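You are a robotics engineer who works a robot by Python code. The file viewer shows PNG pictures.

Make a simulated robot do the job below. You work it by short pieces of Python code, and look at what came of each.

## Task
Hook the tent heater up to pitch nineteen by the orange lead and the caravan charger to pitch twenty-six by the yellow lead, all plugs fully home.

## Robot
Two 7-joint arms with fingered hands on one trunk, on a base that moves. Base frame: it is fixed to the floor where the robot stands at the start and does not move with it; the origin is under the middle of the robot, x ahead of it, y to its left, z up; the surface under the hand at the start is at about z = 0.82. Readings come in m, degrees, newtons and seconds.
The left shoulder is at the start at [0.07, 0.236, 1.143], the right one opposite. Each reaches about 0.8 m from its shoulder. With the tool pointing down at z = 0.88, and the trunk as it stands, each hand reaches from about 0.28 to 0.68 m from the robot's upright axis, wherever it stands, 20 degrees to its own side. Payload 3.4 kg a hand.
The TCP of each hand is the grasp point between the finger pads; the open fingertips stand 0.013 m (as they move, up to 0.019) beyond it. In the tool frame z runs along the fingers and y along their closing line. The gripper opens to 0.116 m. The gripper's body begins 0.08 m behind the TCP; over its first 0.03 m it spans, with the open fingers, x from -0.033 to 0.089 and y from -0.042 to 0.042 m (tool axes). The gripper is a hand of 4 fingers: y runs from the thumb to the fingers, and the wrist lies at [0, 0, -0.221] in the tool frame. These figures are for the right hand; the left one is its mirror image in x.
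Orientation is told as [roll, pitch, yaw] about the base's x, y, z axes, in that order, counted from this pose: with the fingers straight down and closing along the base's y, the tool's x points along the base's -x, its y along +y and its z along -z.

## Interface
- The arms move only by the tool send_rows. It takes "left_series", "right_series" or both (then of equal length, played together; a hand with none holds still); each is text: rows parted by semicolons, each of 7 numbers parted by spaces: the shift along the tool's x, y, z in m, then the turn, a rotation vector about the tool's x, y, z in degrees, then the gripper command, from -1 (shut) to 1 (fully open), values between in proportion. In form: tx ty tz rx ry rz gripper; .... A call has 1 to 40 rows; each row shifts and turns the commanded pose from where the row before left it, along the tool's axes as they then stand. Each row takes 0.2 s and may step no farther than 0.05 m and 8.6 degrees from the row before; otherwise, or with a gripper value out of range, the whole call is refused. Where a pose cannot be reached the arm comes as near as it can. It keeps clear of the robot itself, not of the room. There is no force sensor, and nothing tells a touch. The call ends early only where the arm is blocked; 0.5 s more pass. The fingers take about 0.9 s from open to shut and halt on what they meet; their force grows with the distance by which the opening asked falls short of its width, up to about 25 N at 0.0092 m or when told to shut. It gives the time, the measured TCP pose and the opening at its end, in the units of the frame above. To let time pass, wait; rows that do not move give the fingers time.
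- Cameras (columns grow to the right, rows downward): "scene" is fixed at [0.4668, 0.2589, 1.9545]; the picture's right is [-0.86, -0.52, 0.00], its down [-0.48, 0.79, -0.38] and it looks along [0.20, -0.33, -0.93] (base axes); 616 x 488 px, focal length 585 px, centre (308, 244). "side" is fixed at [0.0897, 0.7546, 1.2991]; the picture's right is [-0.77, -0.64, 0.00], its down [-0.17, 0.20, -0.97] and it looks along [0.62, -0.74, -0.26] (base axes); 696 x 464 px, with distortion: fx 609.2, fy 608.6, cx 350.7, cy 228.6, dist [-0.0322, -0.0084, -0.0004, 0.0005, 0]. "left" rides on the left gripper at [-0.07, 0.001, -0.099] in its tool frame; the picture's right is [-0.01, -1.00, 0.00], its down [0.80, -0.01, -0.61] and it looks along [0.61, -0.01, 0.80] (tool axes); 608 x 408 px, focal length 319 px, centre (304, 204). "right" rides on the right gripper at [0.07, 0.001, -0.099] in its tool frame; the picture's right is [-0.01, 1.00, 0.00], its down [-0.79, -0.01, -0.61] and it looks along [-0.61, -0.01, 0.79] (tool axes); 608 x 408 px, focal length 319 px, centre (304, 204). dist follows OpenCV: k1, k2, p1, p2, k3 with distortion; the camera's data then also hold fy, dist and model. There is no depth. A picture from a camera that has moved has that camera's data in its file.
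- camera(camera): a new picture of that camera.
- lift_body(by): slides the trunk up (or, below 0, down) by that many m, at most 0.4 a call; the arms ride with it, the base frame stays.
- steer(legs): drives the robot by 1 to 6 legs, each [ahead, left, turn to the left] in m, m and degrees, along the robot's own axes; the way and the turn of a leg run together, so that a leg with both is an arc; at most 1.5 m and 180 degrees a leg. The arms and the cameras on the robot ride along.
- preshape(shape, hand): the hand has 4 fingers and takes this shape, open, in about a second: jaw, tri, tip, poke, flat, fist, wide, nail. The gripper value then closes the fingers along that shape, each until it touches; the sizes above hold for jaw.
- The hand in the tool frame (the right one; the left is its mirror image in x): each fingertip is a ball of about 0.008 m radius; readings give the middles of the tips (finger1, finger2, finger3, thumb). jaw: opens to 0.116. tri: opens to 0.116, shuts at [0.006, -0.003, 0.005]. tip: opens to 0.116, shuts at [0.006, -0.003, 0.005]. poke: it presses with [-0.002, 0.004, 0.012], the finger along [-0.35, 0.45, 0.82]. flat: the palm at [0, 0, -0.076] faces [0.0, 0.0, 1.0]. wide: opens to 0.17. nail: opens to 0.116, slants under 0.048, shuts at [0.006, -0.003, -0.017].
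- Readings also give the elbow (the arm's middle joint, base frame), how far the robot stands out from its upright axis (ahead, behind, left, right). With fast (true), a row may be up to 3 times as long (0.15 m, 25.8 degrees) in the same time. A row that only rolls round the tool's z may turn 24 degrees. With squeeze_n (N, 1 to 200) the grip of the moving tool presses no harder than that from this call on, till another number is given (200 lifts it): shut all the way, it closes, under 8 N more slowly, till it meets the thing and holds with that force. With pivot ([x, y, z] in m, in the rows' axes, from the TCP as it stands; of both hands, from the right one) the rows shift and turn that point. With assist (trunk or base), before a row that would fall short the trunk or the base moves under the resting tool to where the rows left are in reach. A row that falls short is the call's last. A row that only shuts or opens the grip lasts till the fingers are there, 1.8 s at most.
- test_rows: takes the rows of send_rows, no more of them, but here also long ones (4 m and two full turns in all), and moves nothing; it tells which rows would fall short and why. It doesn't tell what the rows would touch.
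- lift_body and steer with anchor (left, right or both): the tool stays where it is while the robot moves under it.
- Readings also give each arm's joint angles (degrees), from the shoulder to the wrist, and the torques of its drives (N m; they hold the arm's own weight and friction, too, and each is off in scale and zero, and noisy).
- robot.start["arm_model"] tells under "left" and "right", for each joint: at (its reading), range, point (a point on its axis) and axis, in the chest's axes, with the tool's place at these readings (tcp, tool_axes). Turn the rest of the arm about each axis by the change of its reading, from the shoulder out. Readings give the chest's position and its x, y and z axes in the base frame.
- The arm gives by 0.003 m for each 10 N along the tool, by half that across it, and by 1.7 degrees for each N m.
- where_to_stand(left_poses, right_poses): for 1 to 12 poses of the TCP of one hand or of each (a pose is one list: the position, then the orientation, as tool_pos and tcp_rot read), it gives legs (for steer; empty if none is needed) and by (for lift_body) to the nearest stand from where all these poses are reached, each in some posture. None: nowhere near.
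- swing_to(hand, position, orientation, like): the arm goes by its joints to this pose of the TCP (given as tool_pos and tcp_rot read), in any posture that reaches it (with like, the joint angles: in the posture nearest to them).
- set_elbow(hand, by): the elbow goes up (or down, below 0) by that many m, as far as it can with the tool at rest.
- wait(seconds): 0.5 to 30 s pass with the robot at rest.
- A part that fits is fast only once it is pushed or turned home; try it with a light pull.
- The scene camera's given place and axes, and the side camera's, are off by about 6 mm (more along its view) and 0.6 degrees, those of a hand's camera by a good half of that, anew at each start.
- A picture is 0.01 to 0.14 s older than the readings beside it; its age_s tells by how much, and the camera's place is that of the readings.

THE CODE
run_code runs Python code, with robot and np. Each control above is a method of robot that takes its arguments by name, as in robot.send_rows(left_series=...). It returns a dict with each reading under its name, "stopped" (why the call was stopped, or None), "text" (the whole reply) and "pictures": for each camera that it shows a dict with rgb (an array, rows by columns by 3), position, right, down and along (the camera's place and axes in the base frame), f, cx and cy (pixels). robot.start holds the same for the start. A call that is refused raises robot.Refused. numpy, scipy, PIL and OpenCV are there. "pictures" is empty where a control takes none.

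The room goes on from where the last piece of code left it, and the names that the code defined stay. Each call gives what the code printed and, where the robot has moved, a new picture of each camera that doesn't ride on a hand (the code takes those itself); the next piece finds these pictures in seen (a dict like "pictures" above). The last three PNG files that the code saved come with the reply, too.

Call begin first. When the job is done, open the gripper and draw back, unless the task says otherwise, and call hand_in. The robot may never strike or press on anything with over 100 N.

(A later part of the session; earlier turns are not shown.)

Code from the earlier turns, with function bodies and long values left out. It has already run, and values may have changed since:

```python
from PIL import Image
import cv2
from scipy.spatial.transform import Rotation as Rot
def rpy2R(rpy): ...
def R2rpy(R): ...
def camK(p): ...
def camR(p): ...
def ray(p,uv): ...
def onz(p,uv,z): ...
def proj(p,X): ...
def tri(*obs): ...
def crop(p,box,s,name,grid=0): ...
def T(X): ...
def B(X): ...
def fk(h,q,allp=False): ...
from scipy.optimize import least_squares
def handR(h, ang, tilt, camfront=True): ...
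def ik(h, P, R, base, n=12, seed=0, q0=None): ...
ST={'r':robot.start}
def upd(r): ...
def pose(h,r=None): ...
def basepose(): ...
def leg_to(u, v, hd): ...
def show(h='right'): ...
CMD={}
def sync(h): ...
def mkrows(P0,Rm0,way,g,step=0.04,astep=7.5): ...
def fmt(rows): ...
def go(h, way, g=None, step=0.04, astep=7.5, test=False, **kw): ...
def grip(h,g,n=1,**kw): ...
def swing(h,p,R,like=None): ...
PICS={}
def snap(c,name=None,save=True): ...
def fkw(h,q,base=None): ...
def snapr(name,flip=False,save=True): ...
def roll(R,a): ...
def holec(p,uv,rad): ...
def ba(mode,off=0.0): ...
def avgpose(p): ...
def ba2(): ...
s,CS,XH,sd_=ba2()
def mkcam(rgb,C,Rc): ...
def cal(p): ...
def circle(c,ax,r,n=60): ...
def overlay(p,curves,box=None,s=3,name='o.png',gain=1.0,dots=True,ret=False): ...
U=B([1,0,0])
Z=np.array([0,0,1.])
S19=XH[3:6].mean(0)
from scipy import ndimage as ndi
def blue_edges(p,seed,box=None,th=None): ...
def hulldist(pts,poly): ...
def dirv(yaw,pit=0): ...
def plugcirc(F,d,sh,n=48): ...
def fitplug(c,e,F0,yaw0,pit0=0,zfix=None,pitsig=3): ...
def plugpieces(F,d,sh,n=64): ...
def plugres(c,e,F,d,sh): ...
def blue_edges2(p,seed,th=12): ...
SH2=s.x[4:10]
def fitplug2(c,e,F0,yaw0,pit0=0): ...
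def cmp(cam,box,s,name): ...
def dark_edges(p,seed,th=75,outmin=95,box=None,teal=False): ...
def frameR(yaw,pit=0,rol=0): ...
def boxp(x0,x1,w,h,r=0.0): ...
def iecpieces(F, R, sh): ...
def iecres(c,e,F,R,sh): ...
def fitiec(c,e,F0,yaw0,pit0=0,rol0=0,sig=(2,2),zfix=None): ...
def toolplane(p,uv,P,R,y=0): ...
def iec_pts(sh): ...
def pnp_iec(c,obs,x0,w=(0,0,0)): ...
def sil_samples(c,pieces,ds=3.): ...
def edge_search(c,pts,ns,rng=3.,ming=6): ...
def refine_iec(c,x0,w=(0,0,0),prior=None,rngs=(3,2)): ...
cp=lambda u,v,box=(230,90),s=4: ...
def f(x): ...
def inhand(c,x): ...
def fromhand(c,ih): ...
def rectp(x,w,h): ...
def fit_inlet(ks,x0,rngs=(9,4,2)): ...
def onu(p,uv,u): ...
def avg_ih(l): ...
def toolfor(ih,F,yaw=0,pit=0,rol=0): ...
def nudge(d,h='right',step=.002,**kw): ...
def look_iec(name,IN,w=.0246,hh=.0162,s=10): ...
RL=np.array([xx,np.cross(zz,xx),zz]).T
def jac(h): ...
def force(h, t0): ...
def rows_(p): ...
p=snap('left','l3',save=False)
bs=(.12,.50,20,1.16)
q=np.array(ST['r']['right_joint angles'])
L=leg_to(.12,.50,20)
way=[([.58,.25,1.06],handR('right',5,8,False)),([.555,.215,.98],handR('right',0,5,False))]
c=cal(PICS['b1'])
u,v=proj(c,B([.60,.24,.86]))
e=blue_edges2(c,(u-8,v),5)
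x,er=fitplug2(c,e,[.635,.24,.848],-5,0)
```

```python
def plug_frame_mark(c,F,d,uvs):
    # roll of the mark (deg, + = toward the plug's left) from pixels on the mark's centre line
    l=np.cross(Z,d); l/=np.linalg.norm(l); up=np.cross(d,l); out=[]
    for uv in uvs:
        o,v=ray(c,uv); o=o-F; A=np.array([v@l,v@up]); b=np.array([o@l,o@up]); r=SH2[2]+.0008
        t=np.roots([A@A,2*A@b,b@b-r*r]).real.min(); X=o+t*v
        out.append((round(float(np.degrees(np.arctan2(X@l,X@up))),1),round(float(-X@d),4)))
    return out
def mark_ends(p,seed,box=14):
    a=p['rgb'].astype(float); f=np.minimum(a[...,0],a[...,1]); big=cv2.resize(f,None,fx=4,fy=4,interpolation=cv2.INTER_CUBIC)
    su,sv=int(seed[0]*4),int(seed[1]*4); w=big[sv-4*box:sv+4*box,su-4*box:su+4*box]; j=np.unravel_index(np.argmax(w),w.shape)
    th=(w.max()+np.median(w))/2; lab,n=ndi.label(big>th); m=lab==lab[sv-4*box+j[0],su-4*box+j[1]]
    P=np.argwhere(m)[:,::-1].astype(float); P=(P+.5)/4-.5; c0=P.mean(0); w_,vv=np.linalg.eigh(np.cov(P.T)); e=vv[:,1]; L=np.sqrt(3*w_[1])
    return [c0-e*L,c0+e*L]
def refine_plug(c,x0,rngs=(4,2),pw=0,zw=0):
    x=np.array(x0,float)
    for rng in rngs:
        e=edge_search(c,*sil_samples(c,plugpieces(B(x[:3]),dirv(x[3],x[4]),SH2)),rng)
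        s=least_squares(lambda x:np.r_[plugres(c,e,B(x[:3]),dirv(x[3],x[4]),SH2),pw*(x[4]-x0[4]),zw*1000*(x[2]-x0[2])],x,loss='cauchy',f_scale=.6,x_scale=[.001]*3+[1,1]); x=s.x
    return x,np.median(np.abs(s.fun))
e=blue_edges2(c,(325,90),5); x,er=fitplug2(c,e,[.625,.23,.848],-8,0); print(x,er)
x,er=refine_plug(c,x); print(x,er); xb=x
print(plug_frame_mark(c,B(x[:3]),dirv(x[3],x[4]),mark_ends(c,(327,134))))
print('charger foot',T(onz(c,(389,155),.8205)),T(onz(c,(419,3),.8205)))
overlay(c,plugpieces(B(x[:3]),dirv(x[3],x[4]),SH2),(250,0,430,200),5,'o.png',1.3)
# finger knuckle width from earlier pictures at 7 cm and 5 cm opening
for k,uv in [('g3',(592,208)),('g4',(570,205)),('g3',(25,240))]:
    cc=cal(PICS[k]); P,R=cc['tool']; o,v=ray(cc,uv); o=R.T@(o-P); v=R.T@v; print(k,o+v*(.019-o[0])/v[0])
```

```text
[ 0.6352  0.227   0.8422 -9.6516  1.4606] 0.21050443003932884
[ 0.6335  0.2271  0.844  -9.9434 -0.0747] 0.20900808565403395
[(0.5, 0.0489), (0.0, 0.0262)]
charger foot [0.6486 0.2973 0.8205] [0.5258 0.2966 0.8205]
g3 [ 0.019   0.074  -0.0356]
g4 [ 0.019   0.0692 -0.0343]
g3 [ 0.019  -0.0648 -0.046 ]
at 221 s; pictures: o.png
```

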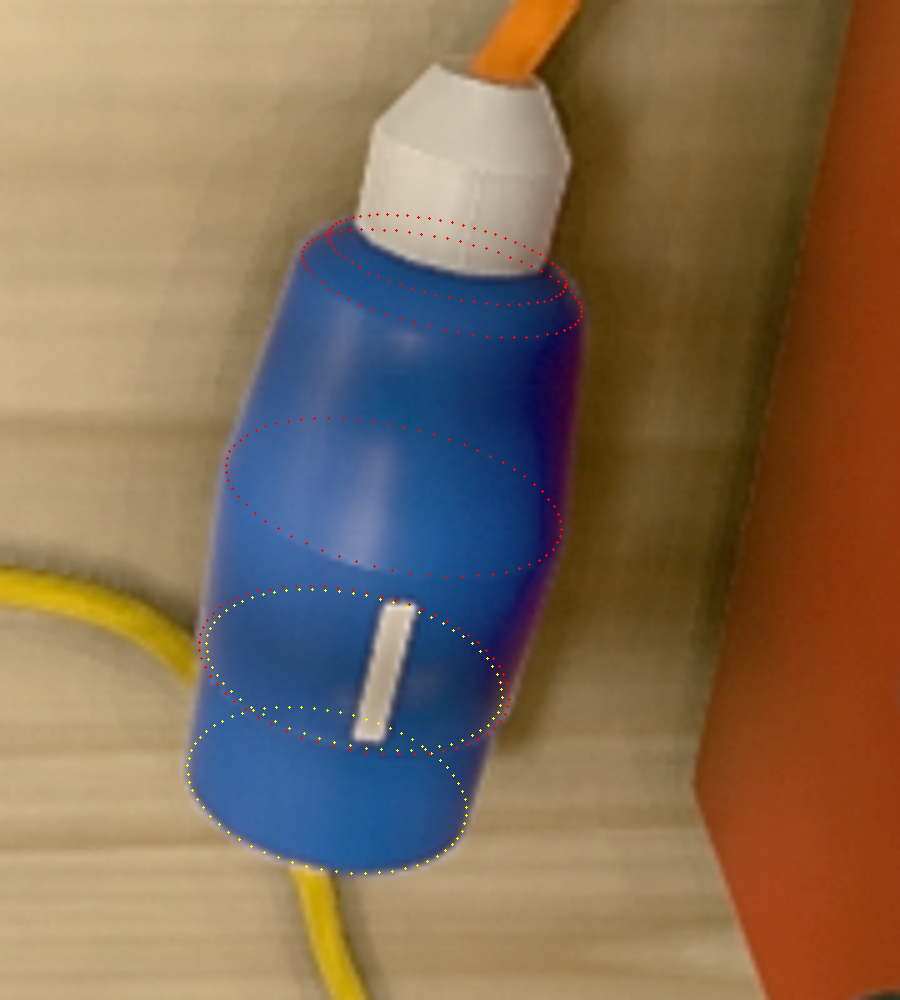

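```python
def blue_grasp(F,yaw,tilt=12,rol=0,along=.0486,zax=.845):
    d=dirv(yaw); R=Rot.from_rotvec(d*np.radians(rol)).as_matrix()@handR('right',yaw,tilt,False)
    A=B([F[0],F[1],zax])-along*d
    return T(A-.0053*R[:,2]),R
G,Rg=blue_grasp([.634,.227],-9.9,12,10); print(G,T(Rg[:,2]))
zt=T(Rg[:,2])
CMD['right']=(CMD['right'][0]+B([.002,.002,0]),CMD['right'][1])
way=[(G-.11*zt,Rg),(G-.045*zt,Rg)]
print(go('right',way,test=True))
grip('right',.15,1); go('right',way,step=.02,astep=5); show(); snapr('b2')
c=cal(PICS['b2']); x,er=refine_plug(c,xb,rngs=(6,3,2),pw=2); print(x,er,T(c['tool'][0])-T(CMD['right'][0]))
```

```text
[0.5849 0.2347 0.8501] [ 0.234   0.1316 -0.9633]
every row is in reach
right fingertips at the last pose, as now bent (base frame): [[0.629, 0.074, 0.894], [0.661, 0.054, 0.902], [0.608, -0.038, 0.883], [0.577, -0.019, 0.875]]
opening 0.0667 [[0.0189, 0.0412, 0.0058], [-0.019, 0.0407, 0.0051], [-0.0196, -0.041, 0.005], [0.0171, -0.0424, 0.0048]]
err mm [-1.8 -1.7 -0.8] deg [0.1  0.1  0.03]
right T [0.5726 0.227  0.8927] z [ 0.232  0.133 -0.963] x [-0.958  0.204 -0.203] open 0.0668 q [83.7, 114.2, -97.4, 133.5, -100.1, 63.3, 141.3] elbow [0.275 0.032 1.17 ] base [ 0.12   0.504 19.2  ] chest z 1.1634 t 225.6
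[ 0.631   0.2269  0.8457 -9.4049 -1.551 ] 0.2482501737979419 [-0.001  -0.0021 -0.0007]
at 226 s; pictures: scene, side, b2.png
```

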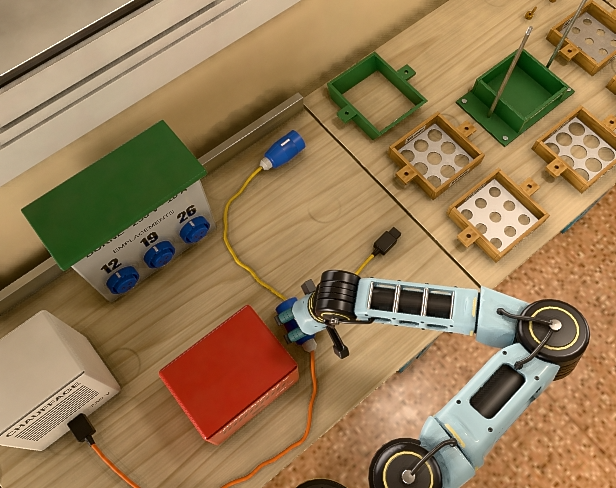

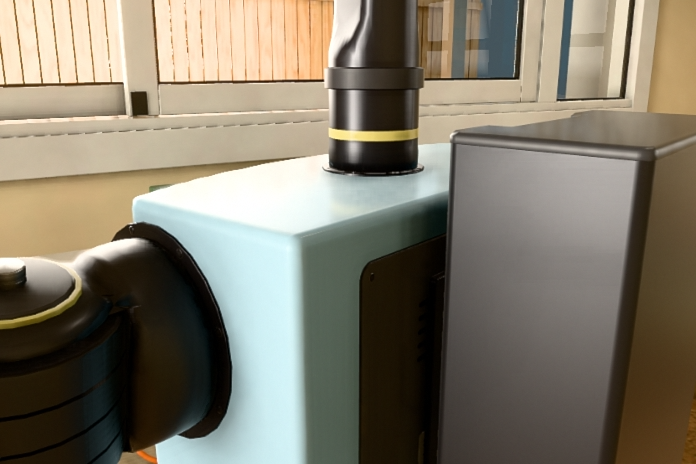

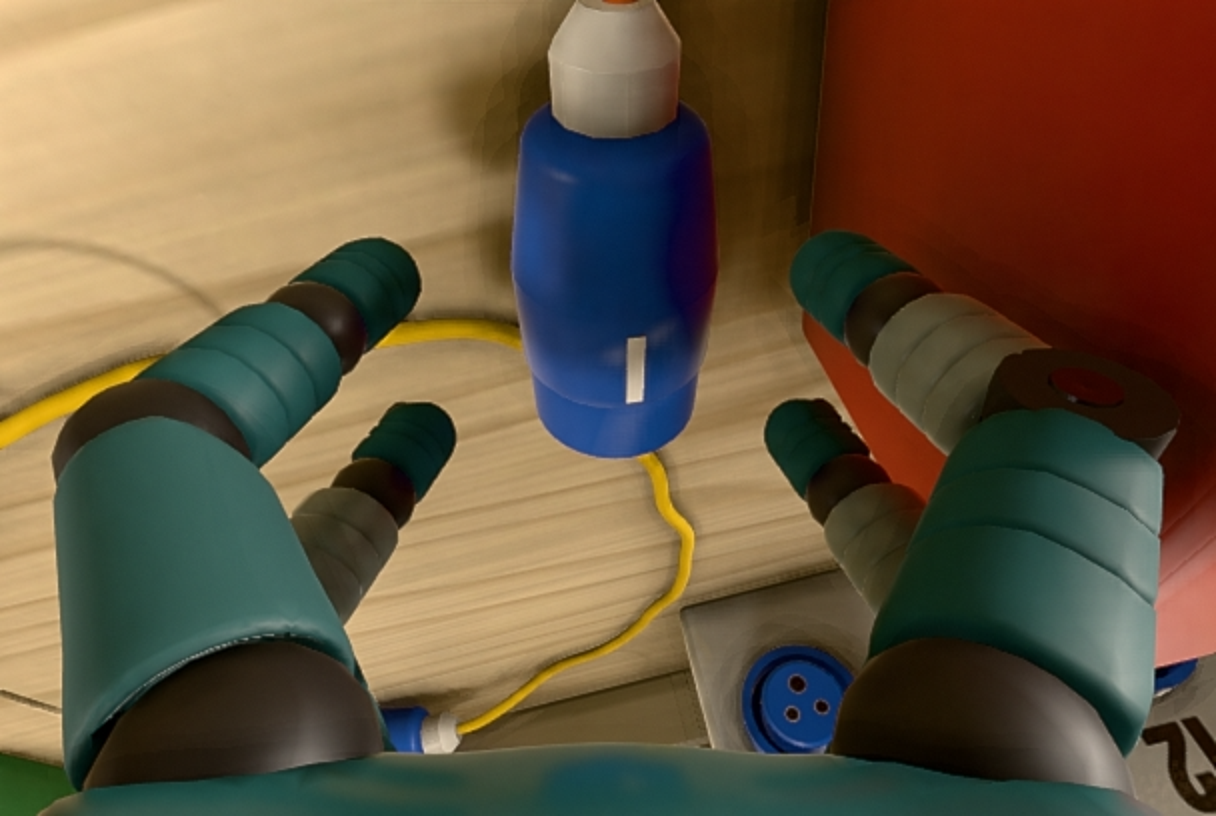

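```python
CMD['right']=(CMD['right'][0]+B([-.001,-.0018,-.0003]),CMD['right'][1])
G,Rg=blue_grasp([.632,.227],-9.6,12,10)
t0=np.array(ST['r']['right_joint torques'])
go('right',[(G-.02*zt,Rg),(G,Rg)],step=.008); show(); print(force('right',t0),ST['r']['right_fingertips']); snapr('b3')
c=cal(PICS['b3']); x,er=refine_plug(c,x,rngs=(6,3,2)); print(x,er)
def inhand_b(c,x):
    P,R=c['tool']; return R.T@(B(x[:3])-P),R.T@dirv(x[3],x[4])
def tips_on_plug(c,x):
    P,R=c['tool']; d=dirv(x[3],x[4]); t=np.array(ST['r']['right_fingertips'])@R.T+P-B(x[:3]); l=R[:,1]-d*(R[:,1]@d); l/=np.linalg.norm(l); up=np.cross(d,l); up*=np.sign(up[2])
    return (np.c_[-t@d,t@l,t@up]*1000).round(1).tolist()
print(tips_on_plug(c,x))
```

```text
err mm [ 1.3  0.8 -1.7] deg [ 0.1   0.1  -0.27]
right T [0.5841 0.2352 0.8484] z [ 0.232  0.133 -0.963] x [-0.958  0.204 -0.203] open 0.0668 q [80.0, 108.6, -101.4, 129.9, -105.3, 56.8, 145.1] elbow [0.299 0.033 1.164] base [ 0.12   0.504 19.2  ] chest z 1.1588 t 227.6
[-0.4 -0.4  1.7] [[0.0189, 0.0412, 0.0058], [-0.019, 0.0407, 0.0051], [-0.0196, -0.041, 0.005], [0.0171, -0.0424, 0.0048]]
[ 0.6325  0.2274  0.845  -9.5544 -0.892 ] 0.2556734607514102
[[65.6, 41.5, -6.7], [28.8, 41.0, 2.4], [28.4, -40.7, 2.6], [64.2, -42.1, -5.4]]
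at 228 s; pictures: scene, side, b3.png
```

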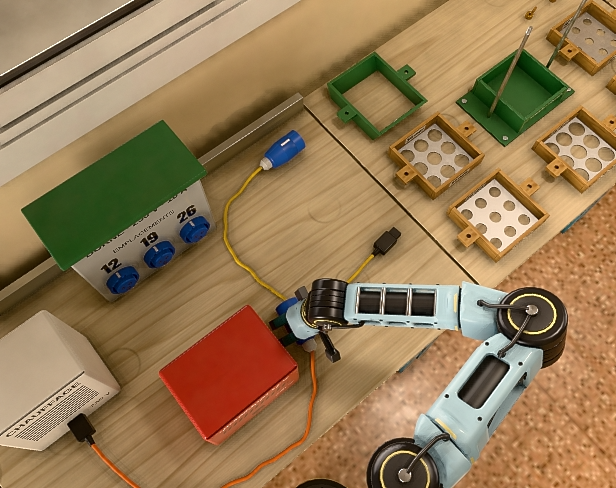

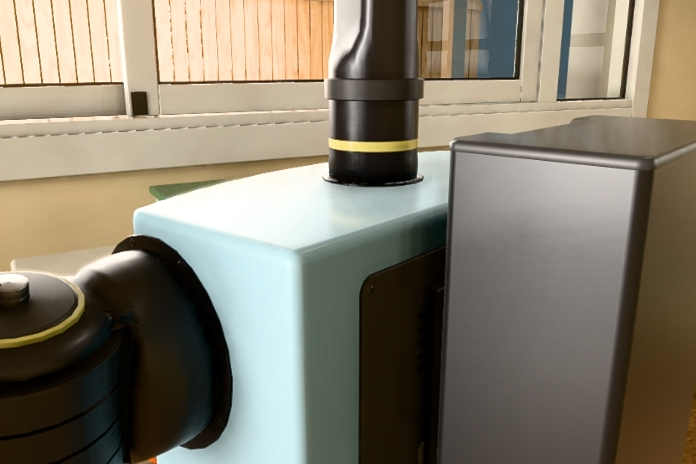

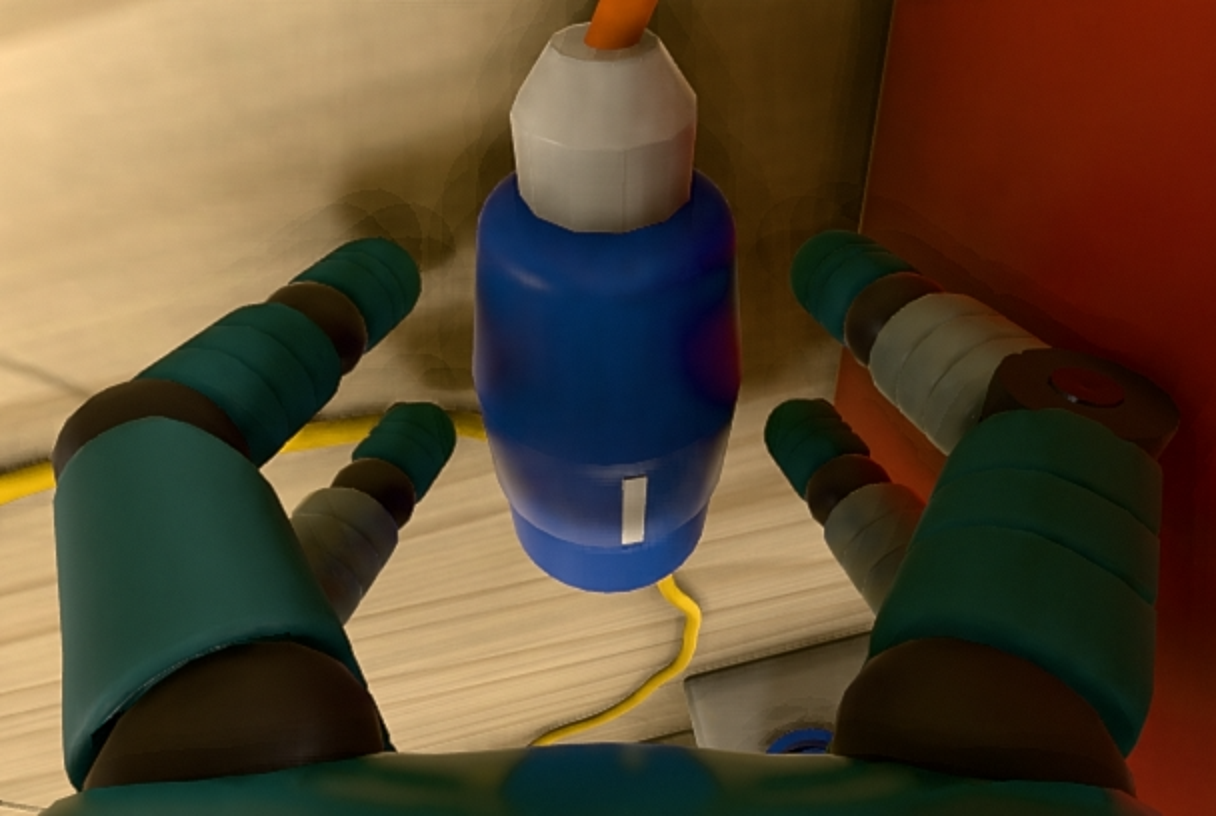

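```python
nudge([-1.5,-.2,2]); grip('right',-.1,1); grip('right',-1,2)
def look_b(name,x0=None,save=False):
    global IB
    snapr(name,save=save); c=cal(PICS[name]); P,R=c['tool']
    if x0 is None:
        d=T(R@IB[1]); x0=np.r_[T(P+R@IB[0]),np.degrees(np.arctan2(d[1],d[0])),np.degrees(np.arcsin(d[2]))]
    x,er=refine_plug(c,x0,rngs=(6,3,2)); IB=inhand_b(c,x)
    m=proj(c,B(x[:3])-.038*dirv(x[3],x[4])+.026*Z)
    try: rl=plug_frame_mark(c,B(x[:3]),dirv(x[3],x[4]),mark_ends(c,m))
    except Exception as ex: rl=None
    print(name,x,round(er,2),'mark',rl,'tips',tips_on_plug(c,x),'ih',(IB[0]*1000).round(1),IB[1].round(3)); return c,x
c,x=look_b('b4',x)
go('right',[(T(CMD['right'][0])-.04*zt,None)],step=.01)
c,x=look_b('b5'); upd(robot.wait(seconds=3)); c,x=look_b('b6',save=True)
```

```text
err mm [ 0.3  1.1 -1.8] deg [ 0.1   0.1  -0.27]
opening 0.0523 [[0.0196, 0.0324, 0.0043], [-0.0191, 0.0337, 0.0049], [-0.0194, -0.0338, 0.0056], [0.018, -0.0344, 0.0038]]
opening 0.0428 [[0.0189, 0.0265, 0.0044], [-0.0184, 0.0313, 0.0042], [-0.0184, -0.0306, 0.0037], [0.018, -0.0269, 0.0042]]
b4 [  0.6313   0.2256   0.8448 -10.9685  -0.4311] 0.25 mark [(2.3, 0.0328), (-5.2, 0.0295)] tips [[68.3, 26.7, -4.2], [32.0, 32.2, 3.9], [30.8, -29.7, 4.3], [66.4, -26.7, -3.8]] ih [-48.2  -1.5  14.5] [-0.978 -0.02   0.209]
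err mm [ 1.6  0.8 -0.7] deg [ 0.1   0.1  -0.27]
b5 [  0.6232   0.2195   0.8851 -11.1493  -0.4104] 0.25 mark [(-0.6, 0.0475), (-2.1, 0.0267)] tips [[68.3, 26.5, -4.2], [32.0, 32.2, 3.8], [30.7, -29.7, 4.3], [66.2, -26.9, -3.8]] ih [-48.2  -1.6  14.5] [-0.978 -0.023  0.21 ]
b6 [  0.6234   0.2194   0.8849 -11.1679  -0.4187] 0.24 mark [(-1.1, 0.0426), (-1.8, 0.0272)] tips [[68.3, 26.5, -4.2], [32.0, 32.2, 3.8], [30.7, -29.7, 4.3], [66.3, -26.9, -3.8]] ih [-48.2  -1.6  14.5] [-0.978 -0.023  0.209]
at 235 s; pictures: scene, side, b6.png
```

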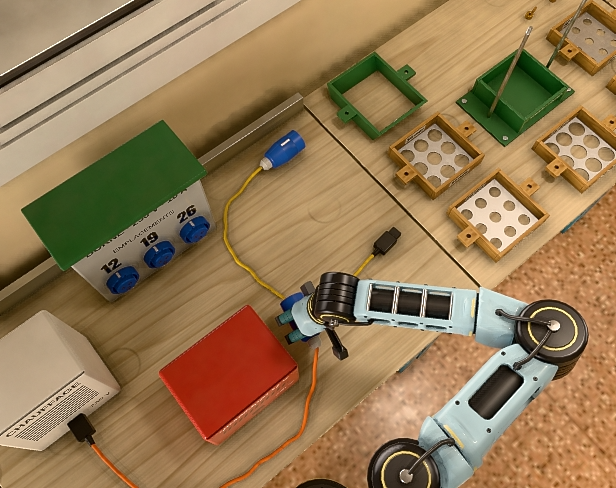

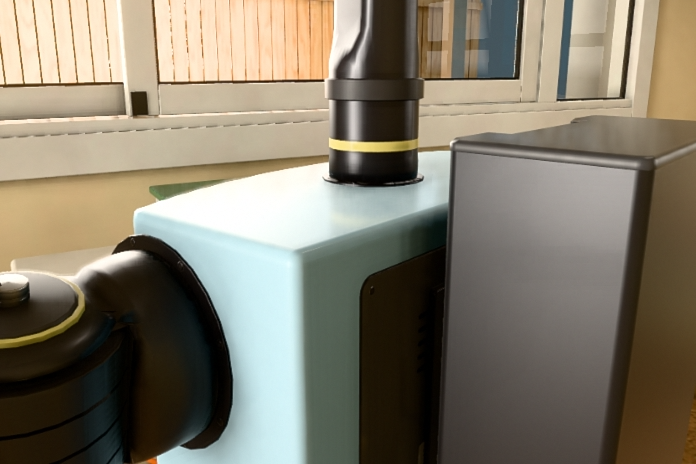

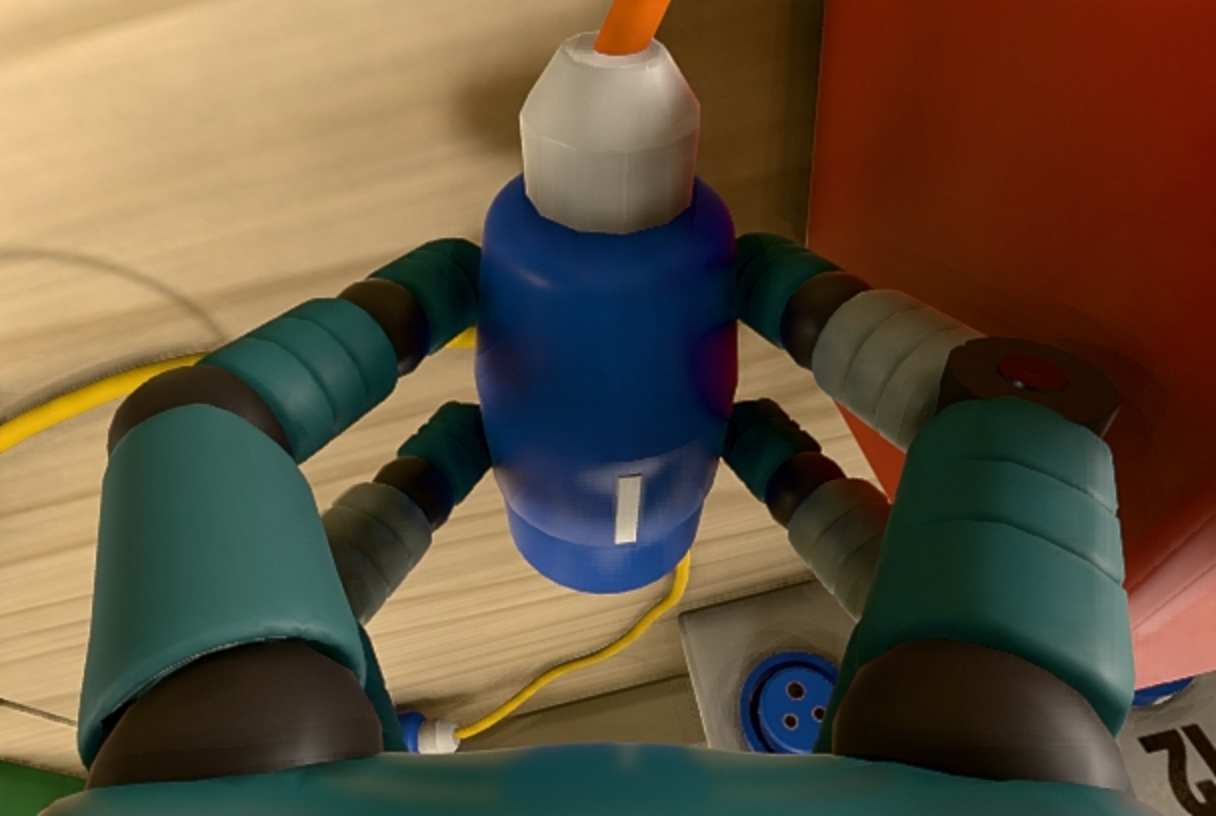

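```python
def blueR(yaw,pit=0,rol=0): return frameR(yaw,pit,rol)@IBF.T
c=cal(PICS['b6']); P,R=c['tool']; IBF=R.T@frameR(x[3],x[4],+1.5)   # roll>0 in frameR tips the mark to the right
print(T((R@IBF)[:,2]),T(blueR(0)[:,2]))
way=[([.565,.21,.99],None),([.575,.30,1.03],blueR(-5)),([.59,.42,1.05],blueR(-5))]
print(go('right',way,test=True))
go('right',way,step=.02,astep=5); show()
r=upd(robot.lift_body(by=0.15)); sync('right'); sync('left')
way=[([.70,.47,1.20],blueR(-15))]
print(go('right',way,test=True))
go('right',way,step=.02,astep=5); show(); c,x=look_b('b7',save=True)
```

```text
[ 0.0021 -0.0271  0.9996] [ 0.2095  0.1512 -0.966 ]
every row is in reach
right fingertips at the last pose, as now bent (base frame): [[0.694, 0.225, 1.046], [0.729, 0.213, 1.055], [0.704, 0.158, 1.046], [0.673, 0.176, 1.038]]
err mm [-0.5 -0.9  1.1] deg [-0.02 -0.14  0.23]
right T [0.5895 0.4191 1.0511] z [ 0.224  0.133 -0.966] x [-0.973  0.09  -0.213] open 0.0425 q [91.4, 70.8, -69.7, 128.7, -87.1, 96.3, 171.8] elbow [0.459 0.112 1.176] base [ 0.12   0.504 19.2  ] chest z 1.1608 t 239.3
every row is in reach
right fingertips at the last pose, as now bent (base frame): [[0.818, 0.233, 1.198], [0.85, 0.214, 1.206], [0.817, 0.165, 1.197], [0.789, 0.189, 1.19]]
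err mm [ 1.4 -0.6  1.6] deg [-0.33 -0.06 -0.13]
right T [0.7014 0.4694 1.2016] z [ 0.243  0.086 -0.966] x [-0.941  0.263 -0.213] open 0.0425 q [86.0, 49.3, -66.1, 99.4, -100.7, 100.9, 170.9] elbow [0.516 0.194 1.308] base [ 0.12   0.504 19.2  ] chest z 1.3086 t 243.7
b7 [  0.7503   0.4562   1.1977 -14.9247   0.8072] 0.29 mark [(4.1, 0.0376), (-4.8, 0.0259)] tips [[68.5, 26.6, -4.0], [31.0, 30.9, 3.6], [31.1, -29.8, 4.1], [66.7, -26.8, -3.7]] ih [-48.6  -1.3  14. ] [-0.98  -0.018  0.199]
at 244 s; pictures: scene, side, b7.png
```

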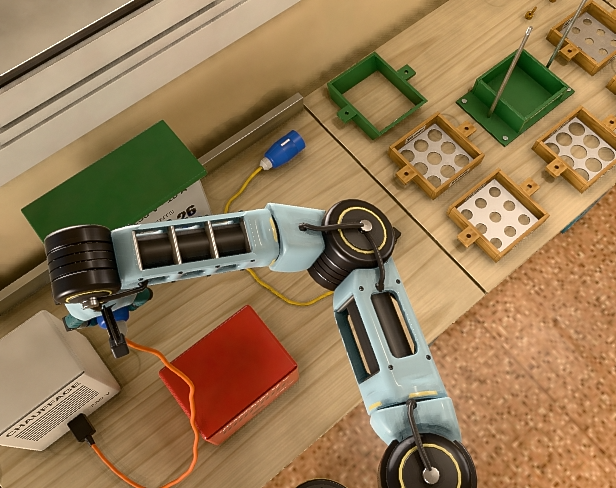

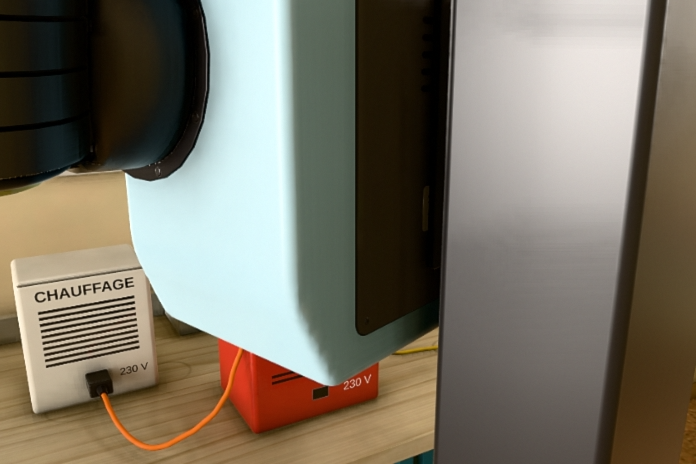

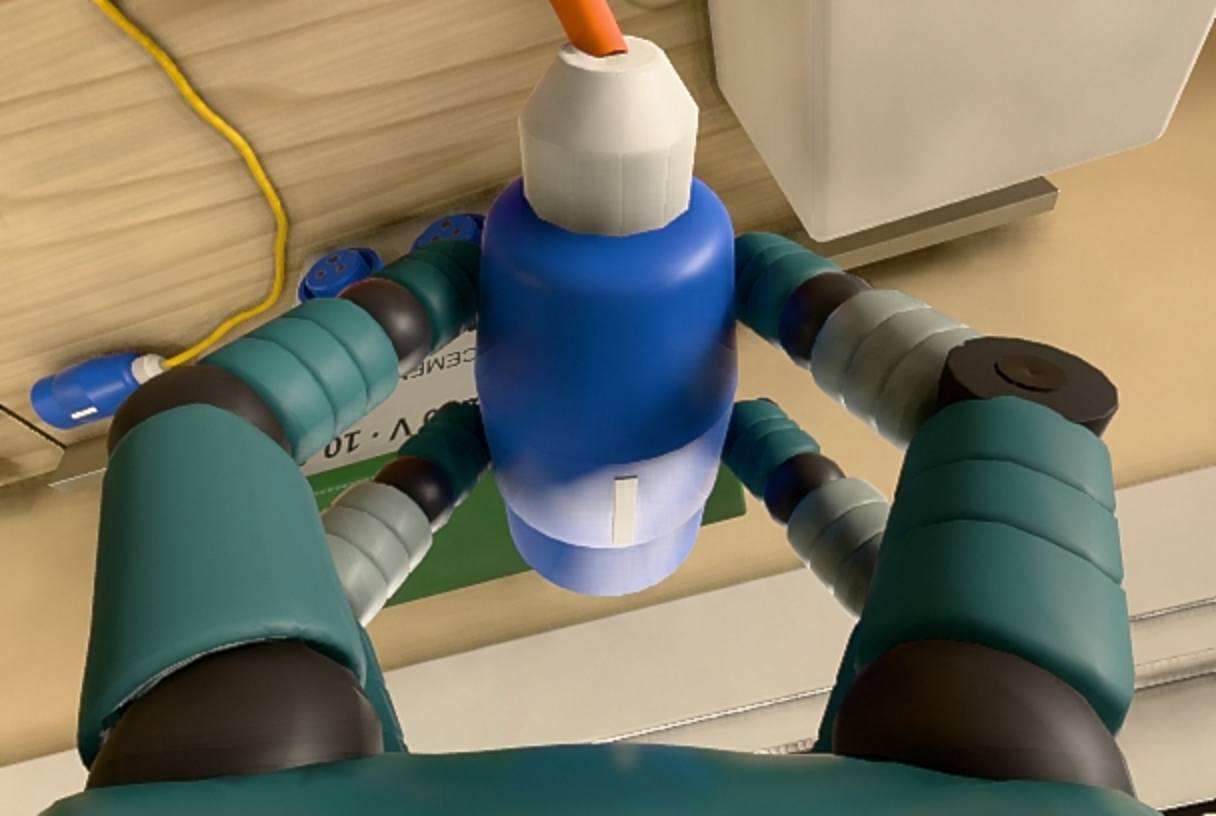

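```python
way=[([.755,.50,1.16],blueR(-18)),([.755,.50,1.12],blueR(-18))]
print(go('right',way,test=True))
go('right',way,step=.02,astep=5); show()
r=upd(robot.lift_body(by=-0.13)); sync('right'); sync('left'); show()
```

```text
every row is in reach
right fingertips at the last pose, as now bent (base frame): [[0.882, 0.242, 1.117], [0.912, 0.221, 1.126], [0.877, 0.174, 1.117], [0.85, 0.199, 1.11]]
err mm [ 1.  -3.1 -0.8] deg [ 0.22  0.09 -0.13]
right T [0.756  0.4969 1.1192] z [ 0.245  0.082 -0.966] x [-0.927  0.314 -0.208] open 0.0424 q [79.8, 41.3, -71.0, 84.9, -109.0, 90.2, 167.8] elbow [0.526 0.229 1.282] base [ 0.12   0.504 19.2  ] chest z 1.3086 t 245.5
right T [0.7557 0.4969 0.9894] z [ 0.245  0.083 -0.966] x [-0.927  0.312 -0.208] open 0.0424 q [80.0, 41.3, -71.3, 85.1, -108.8, 90.0, 168.0] elbow [0.529 0.228 1.149] base [ 0.12   0.504 19.2  ] chest z 1.1798 t 248.1
at 248 s; pictures: scene, side
```

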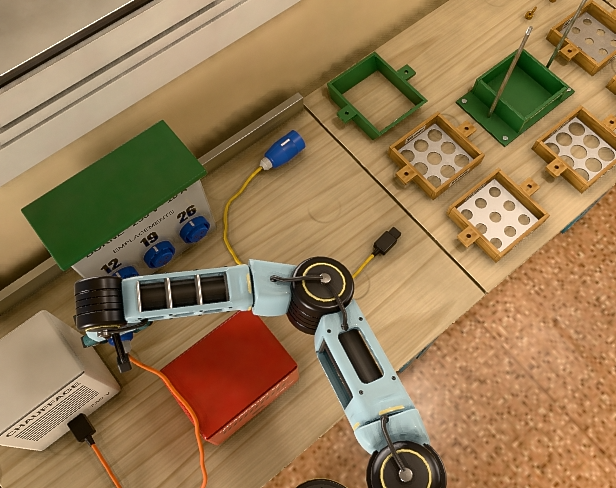

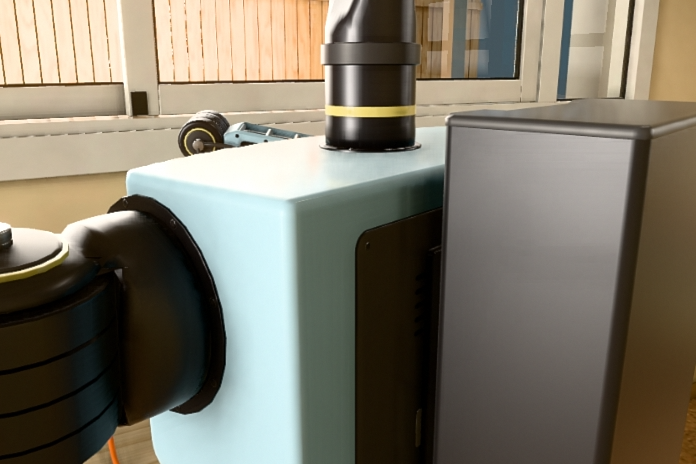

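```python
way=[([.765,.513,.96],blueR(-18)),([.765,.513,.885],blueR(-18))]
print(go('right',way,test=True))
go('right',way,step=.015,astep=5); show(); c,x=look_b('b8',save=True)
```

```text
every row is in reach
right fingertips at the last pose, as now bent (base frame): [[0.896, 0.253, 0.881], [0.927, 0.232, 0.89], [0.892, 0.185, 0.881], [0.864, 0.21, 0.873]]
err mm [ 1.1  0.3 -0.1] deg [-0.61  0.05 -0.1 ]
right T [0.7661 0.5133 0.8849] z [ 0.245  0.068 -0.967] x [-0.927  0.31  -0.213] open 0.0424 q [71.3, 36.2, -75.7, 77.1, -115.5, 78.6, 167.4] elbow [0.529 0.253 1.11 ] base [ 0.12   0.504 19.2  ] chest z 1.18 t 250.3
b8 [  0.8149   0.497    0.8815 -17.9066   0.7701] 0.31 mark [(-0.5, 0.0389), (-1.7, 0.0277)] tips [[69.0, 26.8, -4.1], [31.4, 31.1, 3.6], [30.6, -30.2, 3.7], [67.9, -26.7, -3.8]] ih [-49.   -1.6  14.1] [-0.98  -0.018  0.2  ]
at 250 s; pictures: scene, side, b8.png
```

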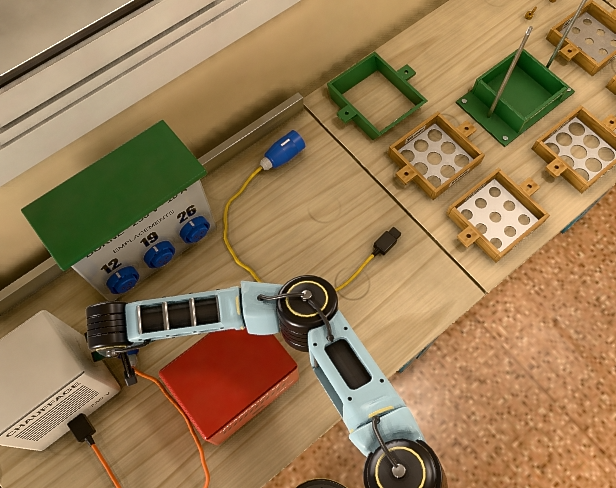

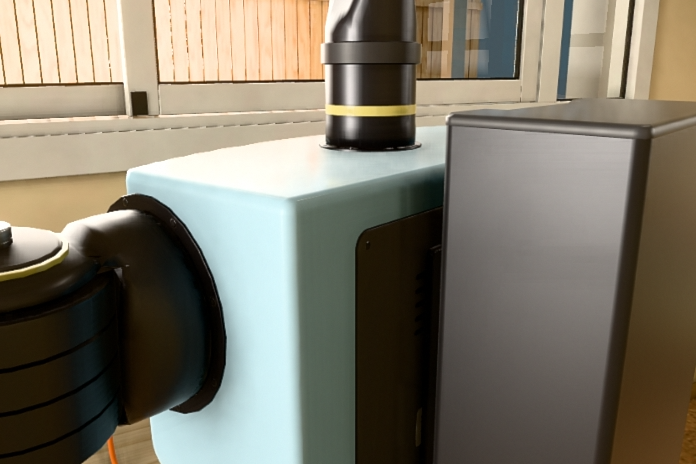

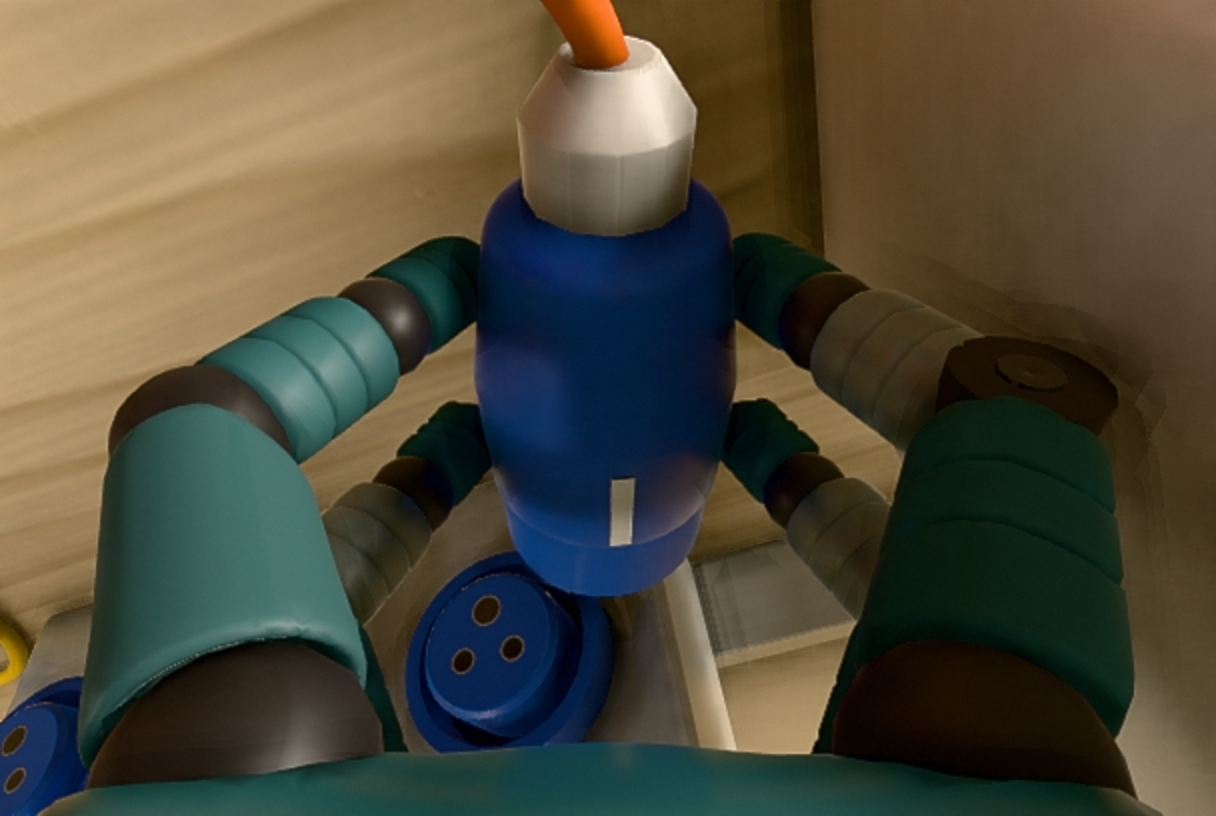

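```python
def set_IBF(c,x,markroll):
    P,R=c['tool']; return R.T@frameR(x[3],x[4],-markroll)
print(plug_frame_mark(c,B(x[:3]),dirv(x[3],x[4]),[(623/2-.25,480/2-.25),(621/2-.25,544/2-.25)]))
IBF=set_IBF(c,x,-1.5)
def blue_tool(F,yaw=0,pit=0,rol=0):
    R=blueR(yaw,pit,rol); return T(B(F)-R@IB[0]),R
s19=T(S19); print(s19)
way=[blue_tool([.812,.43,.875],-12),blue_tool([.812,s19[1],.88],0.2)]
print(go('right',way,test=True))
go('right',way,step=.015,astep=4); show(); c,x=look_b('b9',save=True)
```

```text
[(-1.3, 0.0499), (-0.8, 0.028)]
[0.8443 0.3645 0.8941]
every row is in reach
right fingertips at the last pose, as now bent (base frame): [[0.831, 0.114, 0.88], [0.867, 0.104, 0.888], [0.848, 0.047, 0.881], [0.814, 0.063, 0.874]]
err mm [ 1.1 -1.5 -0.2] deg [-0.37  0.08 -0.19]
right T [0.7622 0.363  0.8838] z [ 0.199  0.109 -0.974] x [-0.98   0.003 -0.199] open 0.0423 q [66.3, 60.8, -72.1, 87.9, -105.1, 74.0, 135.6] elbow [0.481 0.143 1.123] base [ 0.12   0.504 19.2  ] chest z 1.1785 t 253.1
b9 [ 0.8128  0.3628  0.8796  0.0565 -0.026 ] 0.26 mark [(0.2, 0.0503), (-0.1, 0.0326)] tips [[68.7, 26.8, -4.1], [31.2, 31.0, 3.6], [30.4, -30.3, 3.7], [67.7, -26.7, -3.7]] ih [-48.8  -1.5  14. ] [-0.98  -0.017  0.198]
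at 253 s; pictures: scene, side, b9.png
```

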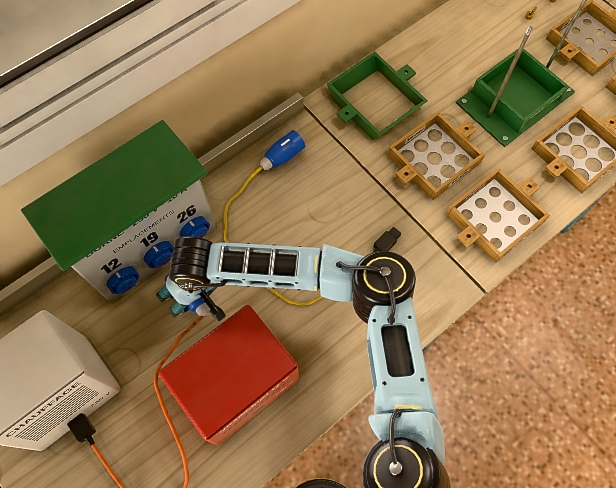

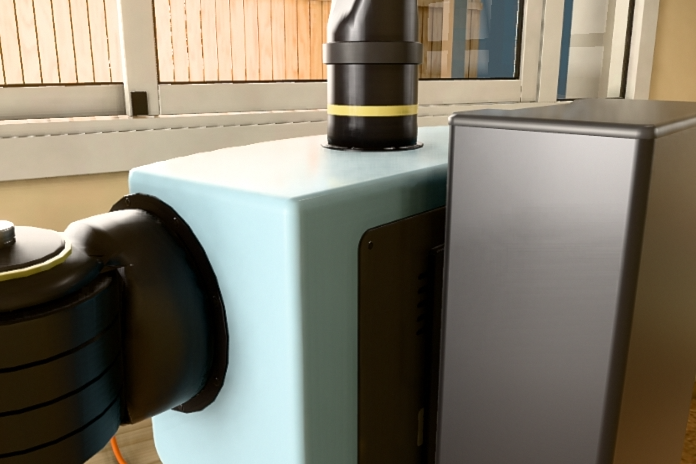

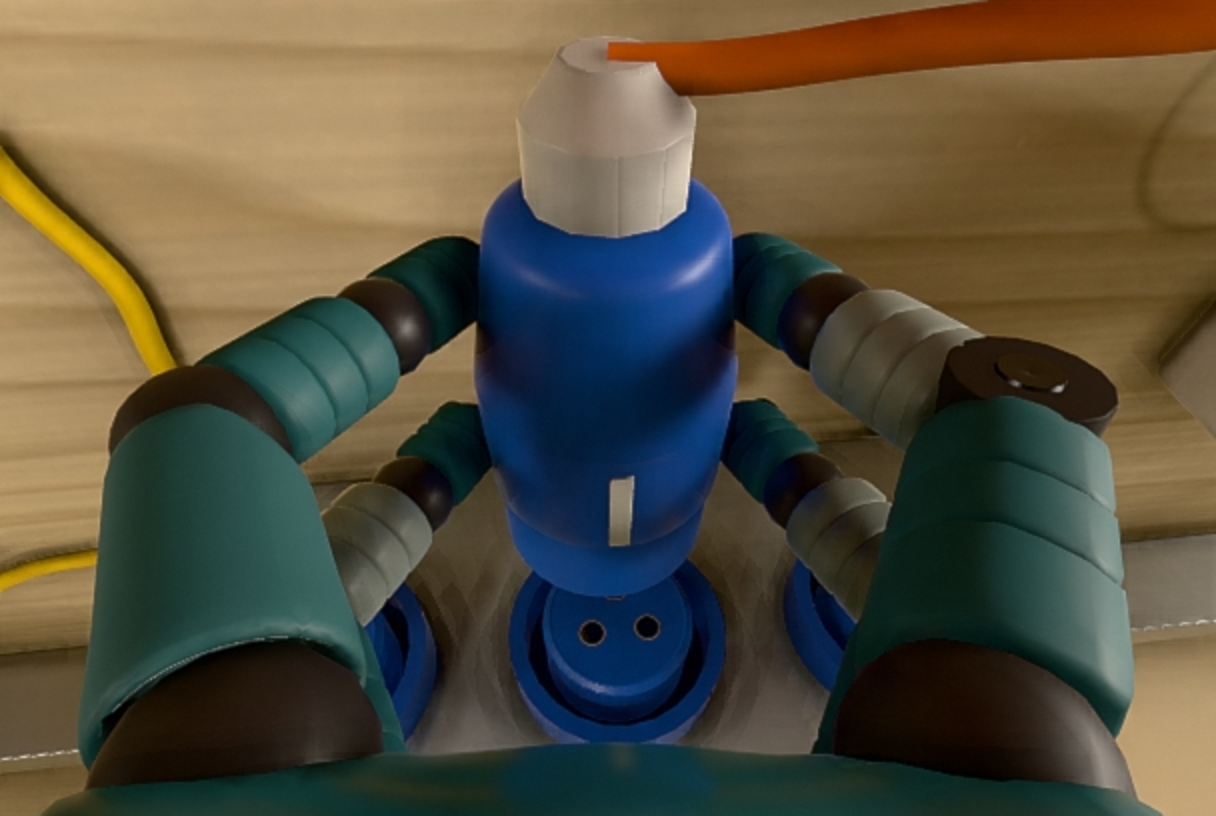

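```python
def sock_off(c,Xs,rad=8):
    # offset of the true socket from the model, as seen in this picture (mm, v and z at the model's u)
    out=[]
    for X in Xs:
        uv=proj(c,X); o=holec(c,uv,rad+2); o=holec(c,o,rad); out.append((onu(c,o,T(X)[0])-T(X))*1000)
    return np.array(out).round(2)
print(sock_off(c,XH[4:6]))
def sockcurves(S): return [circle(S+.0015*U,U,.0205),circle(S+.009*U,U,.0262),circle(S+.009*U,U,.0310)]
a=overlay(c,sockcurves(S19)+[XH[3:6]],(240,255,380,380),6,gain=1.5,ret=True)
go('right',[blue_tool([.825,s19[1]+.001,s19[2]],0.2),blue_tool([.838,s19[1]+.001,s19[2]],0.2)],step=.005); c,x=look_b('b10')
b=overlay(c,sockcurves(S19)+[circle(B(x[:3]),dirv(x[3],x[4]),SH2[0])],(235,235,375,360),6,gain=1.5,ret=True)
Image.fromarray(np.hstack([a,b])).save('o.png')
```

```text
[[0.   0.55 0.54]
 [0.   0.57 0.55]]
err mm [-0.6  1.   0.3] deg [-0.47  0.08 -0.21]
b10 [0.8378 0.3657 0.8945 0.1825 0.5429] 0.45 mark [(-0.1, 0.0506), (0.5, 0.031)] tips [[69.3, 25.8, -3.5], [31.3, 31.1, 3.3], [30.8, -30.2, 3.4], [66.9, -27.2, -3.4]] ih [-49.2  -1.4  13.4] [-0.982 -0.013  0.189]
at 255 s; pictures: scene, side, o.png
```

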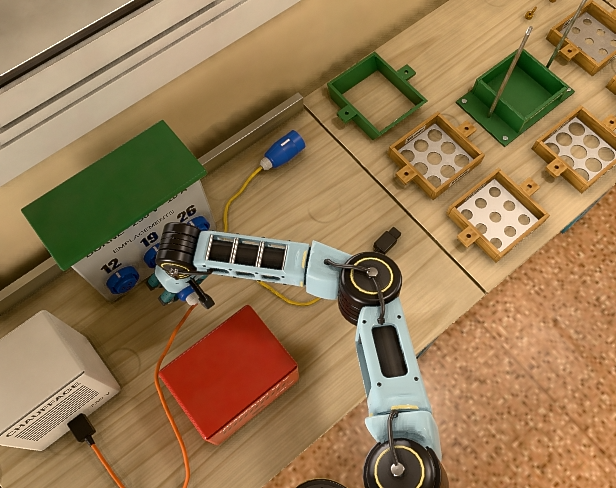

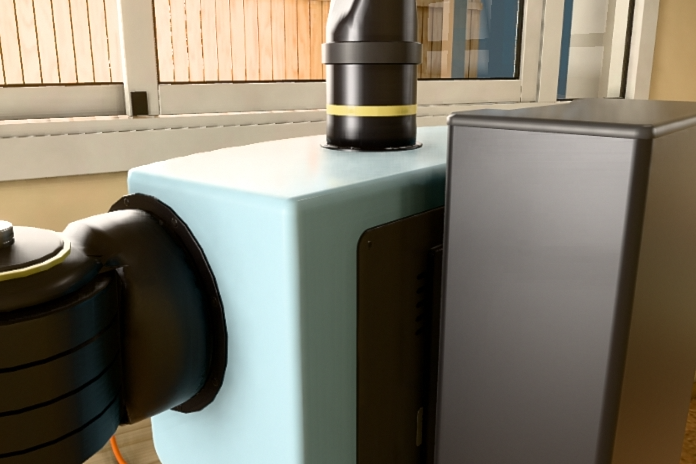

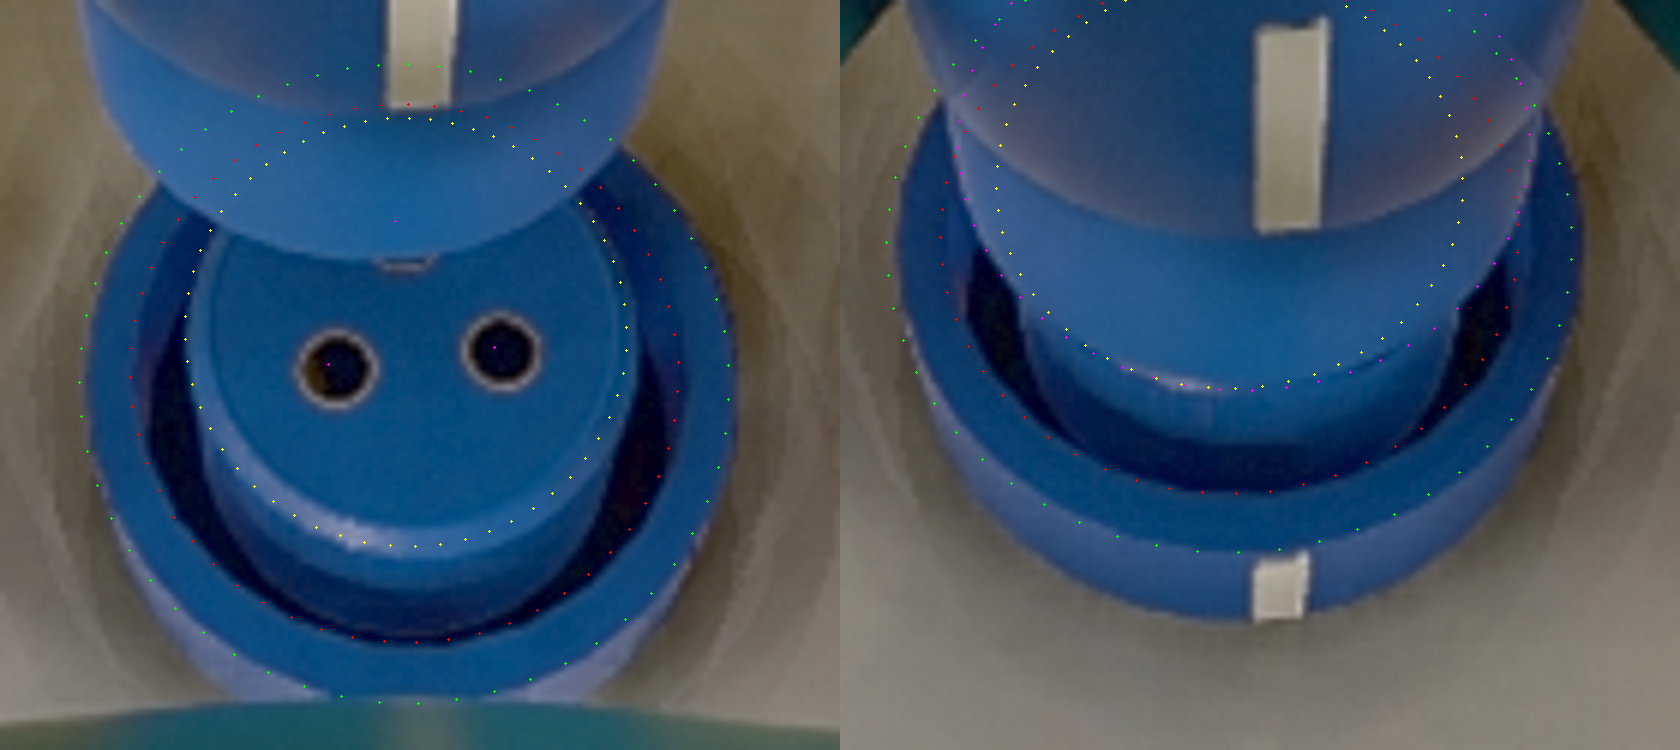

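```python
tr0=np.array(ST['r']['right_joint torques']); sc_ref=snap('scene')
ims=[]
for i in range(8):
    nudge([3,0,0],step=.0015); c,x=look_b('b11_%d'%i); F=force('right',tr0); print('   F',F)
    ims.append(overlay(c,[],(235,215,375,350),3,gain=1.5,ret=True))
    if F[0]>9: break
while len(ims)<8: ims.append(ims[0]*0)
Image.fromarray(np.vstack([np.hstack(ims[:4]),np.hstack(ims[4:])])).save('o.png')
```

```text
err mm [-0.2  1.1 -0.7] deg [-0.47  0.08 -0.21]
b11_0 [0.8409 0.3657 0.8931 0.2248 0.2061] 0.3 mark [(-0.1, 0.0505), (0.3, 0.029)] tips [[69.2, 25.9, -3.6], [31.3, 31.0, 3.3], [30.8, -30.3, 3.5], [66.9, -27.2, -3.6]] ih [-49.1  -1.3  13.7] [-0.981 -0.013  0.195]
   F [-0.1  0.5  0.4]
err mm [-1.1  0.5 -0.1] deg [-0.47  0.08 -0.21]
b11_1 [0.8428 0.3658 0.8936 0.095  0.2615] 0.32 mark [(0.1, 0.0504), (0.0, 0.0287)] tips [[69.2, 25.8, -3.5], [31.2, 31.1, 3.4], [30.7, -30.2, 3.5], [66.8, -27.2, -3.5]] ih [-49.   -1.4  13.7] [-0.981 -0.015  0.194]
   F [2.  0.2 1.2]
err mm [-3.6  0.6 -0.4] deg [-0.47  0.18 -0.31]
b11_2 [ 0.8428  0.3658  0.8943 -0.1722  0.6987] 0.33 mark [(0.3, 0.0503), (-0.3, 0.0281)] tips [[68.9, 25.8, -3.3], [30.9, 31.1, 3.2], [30.3, -30.2, 3.4], [66.4, -27.3, -3.3]] ih [-48.8  -1.5  13.2] [-0.983 -0.016  0.185]
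   F [ 9.1 -0.1  1.4]
at 258 s; pictures: scene, side, o.png
```

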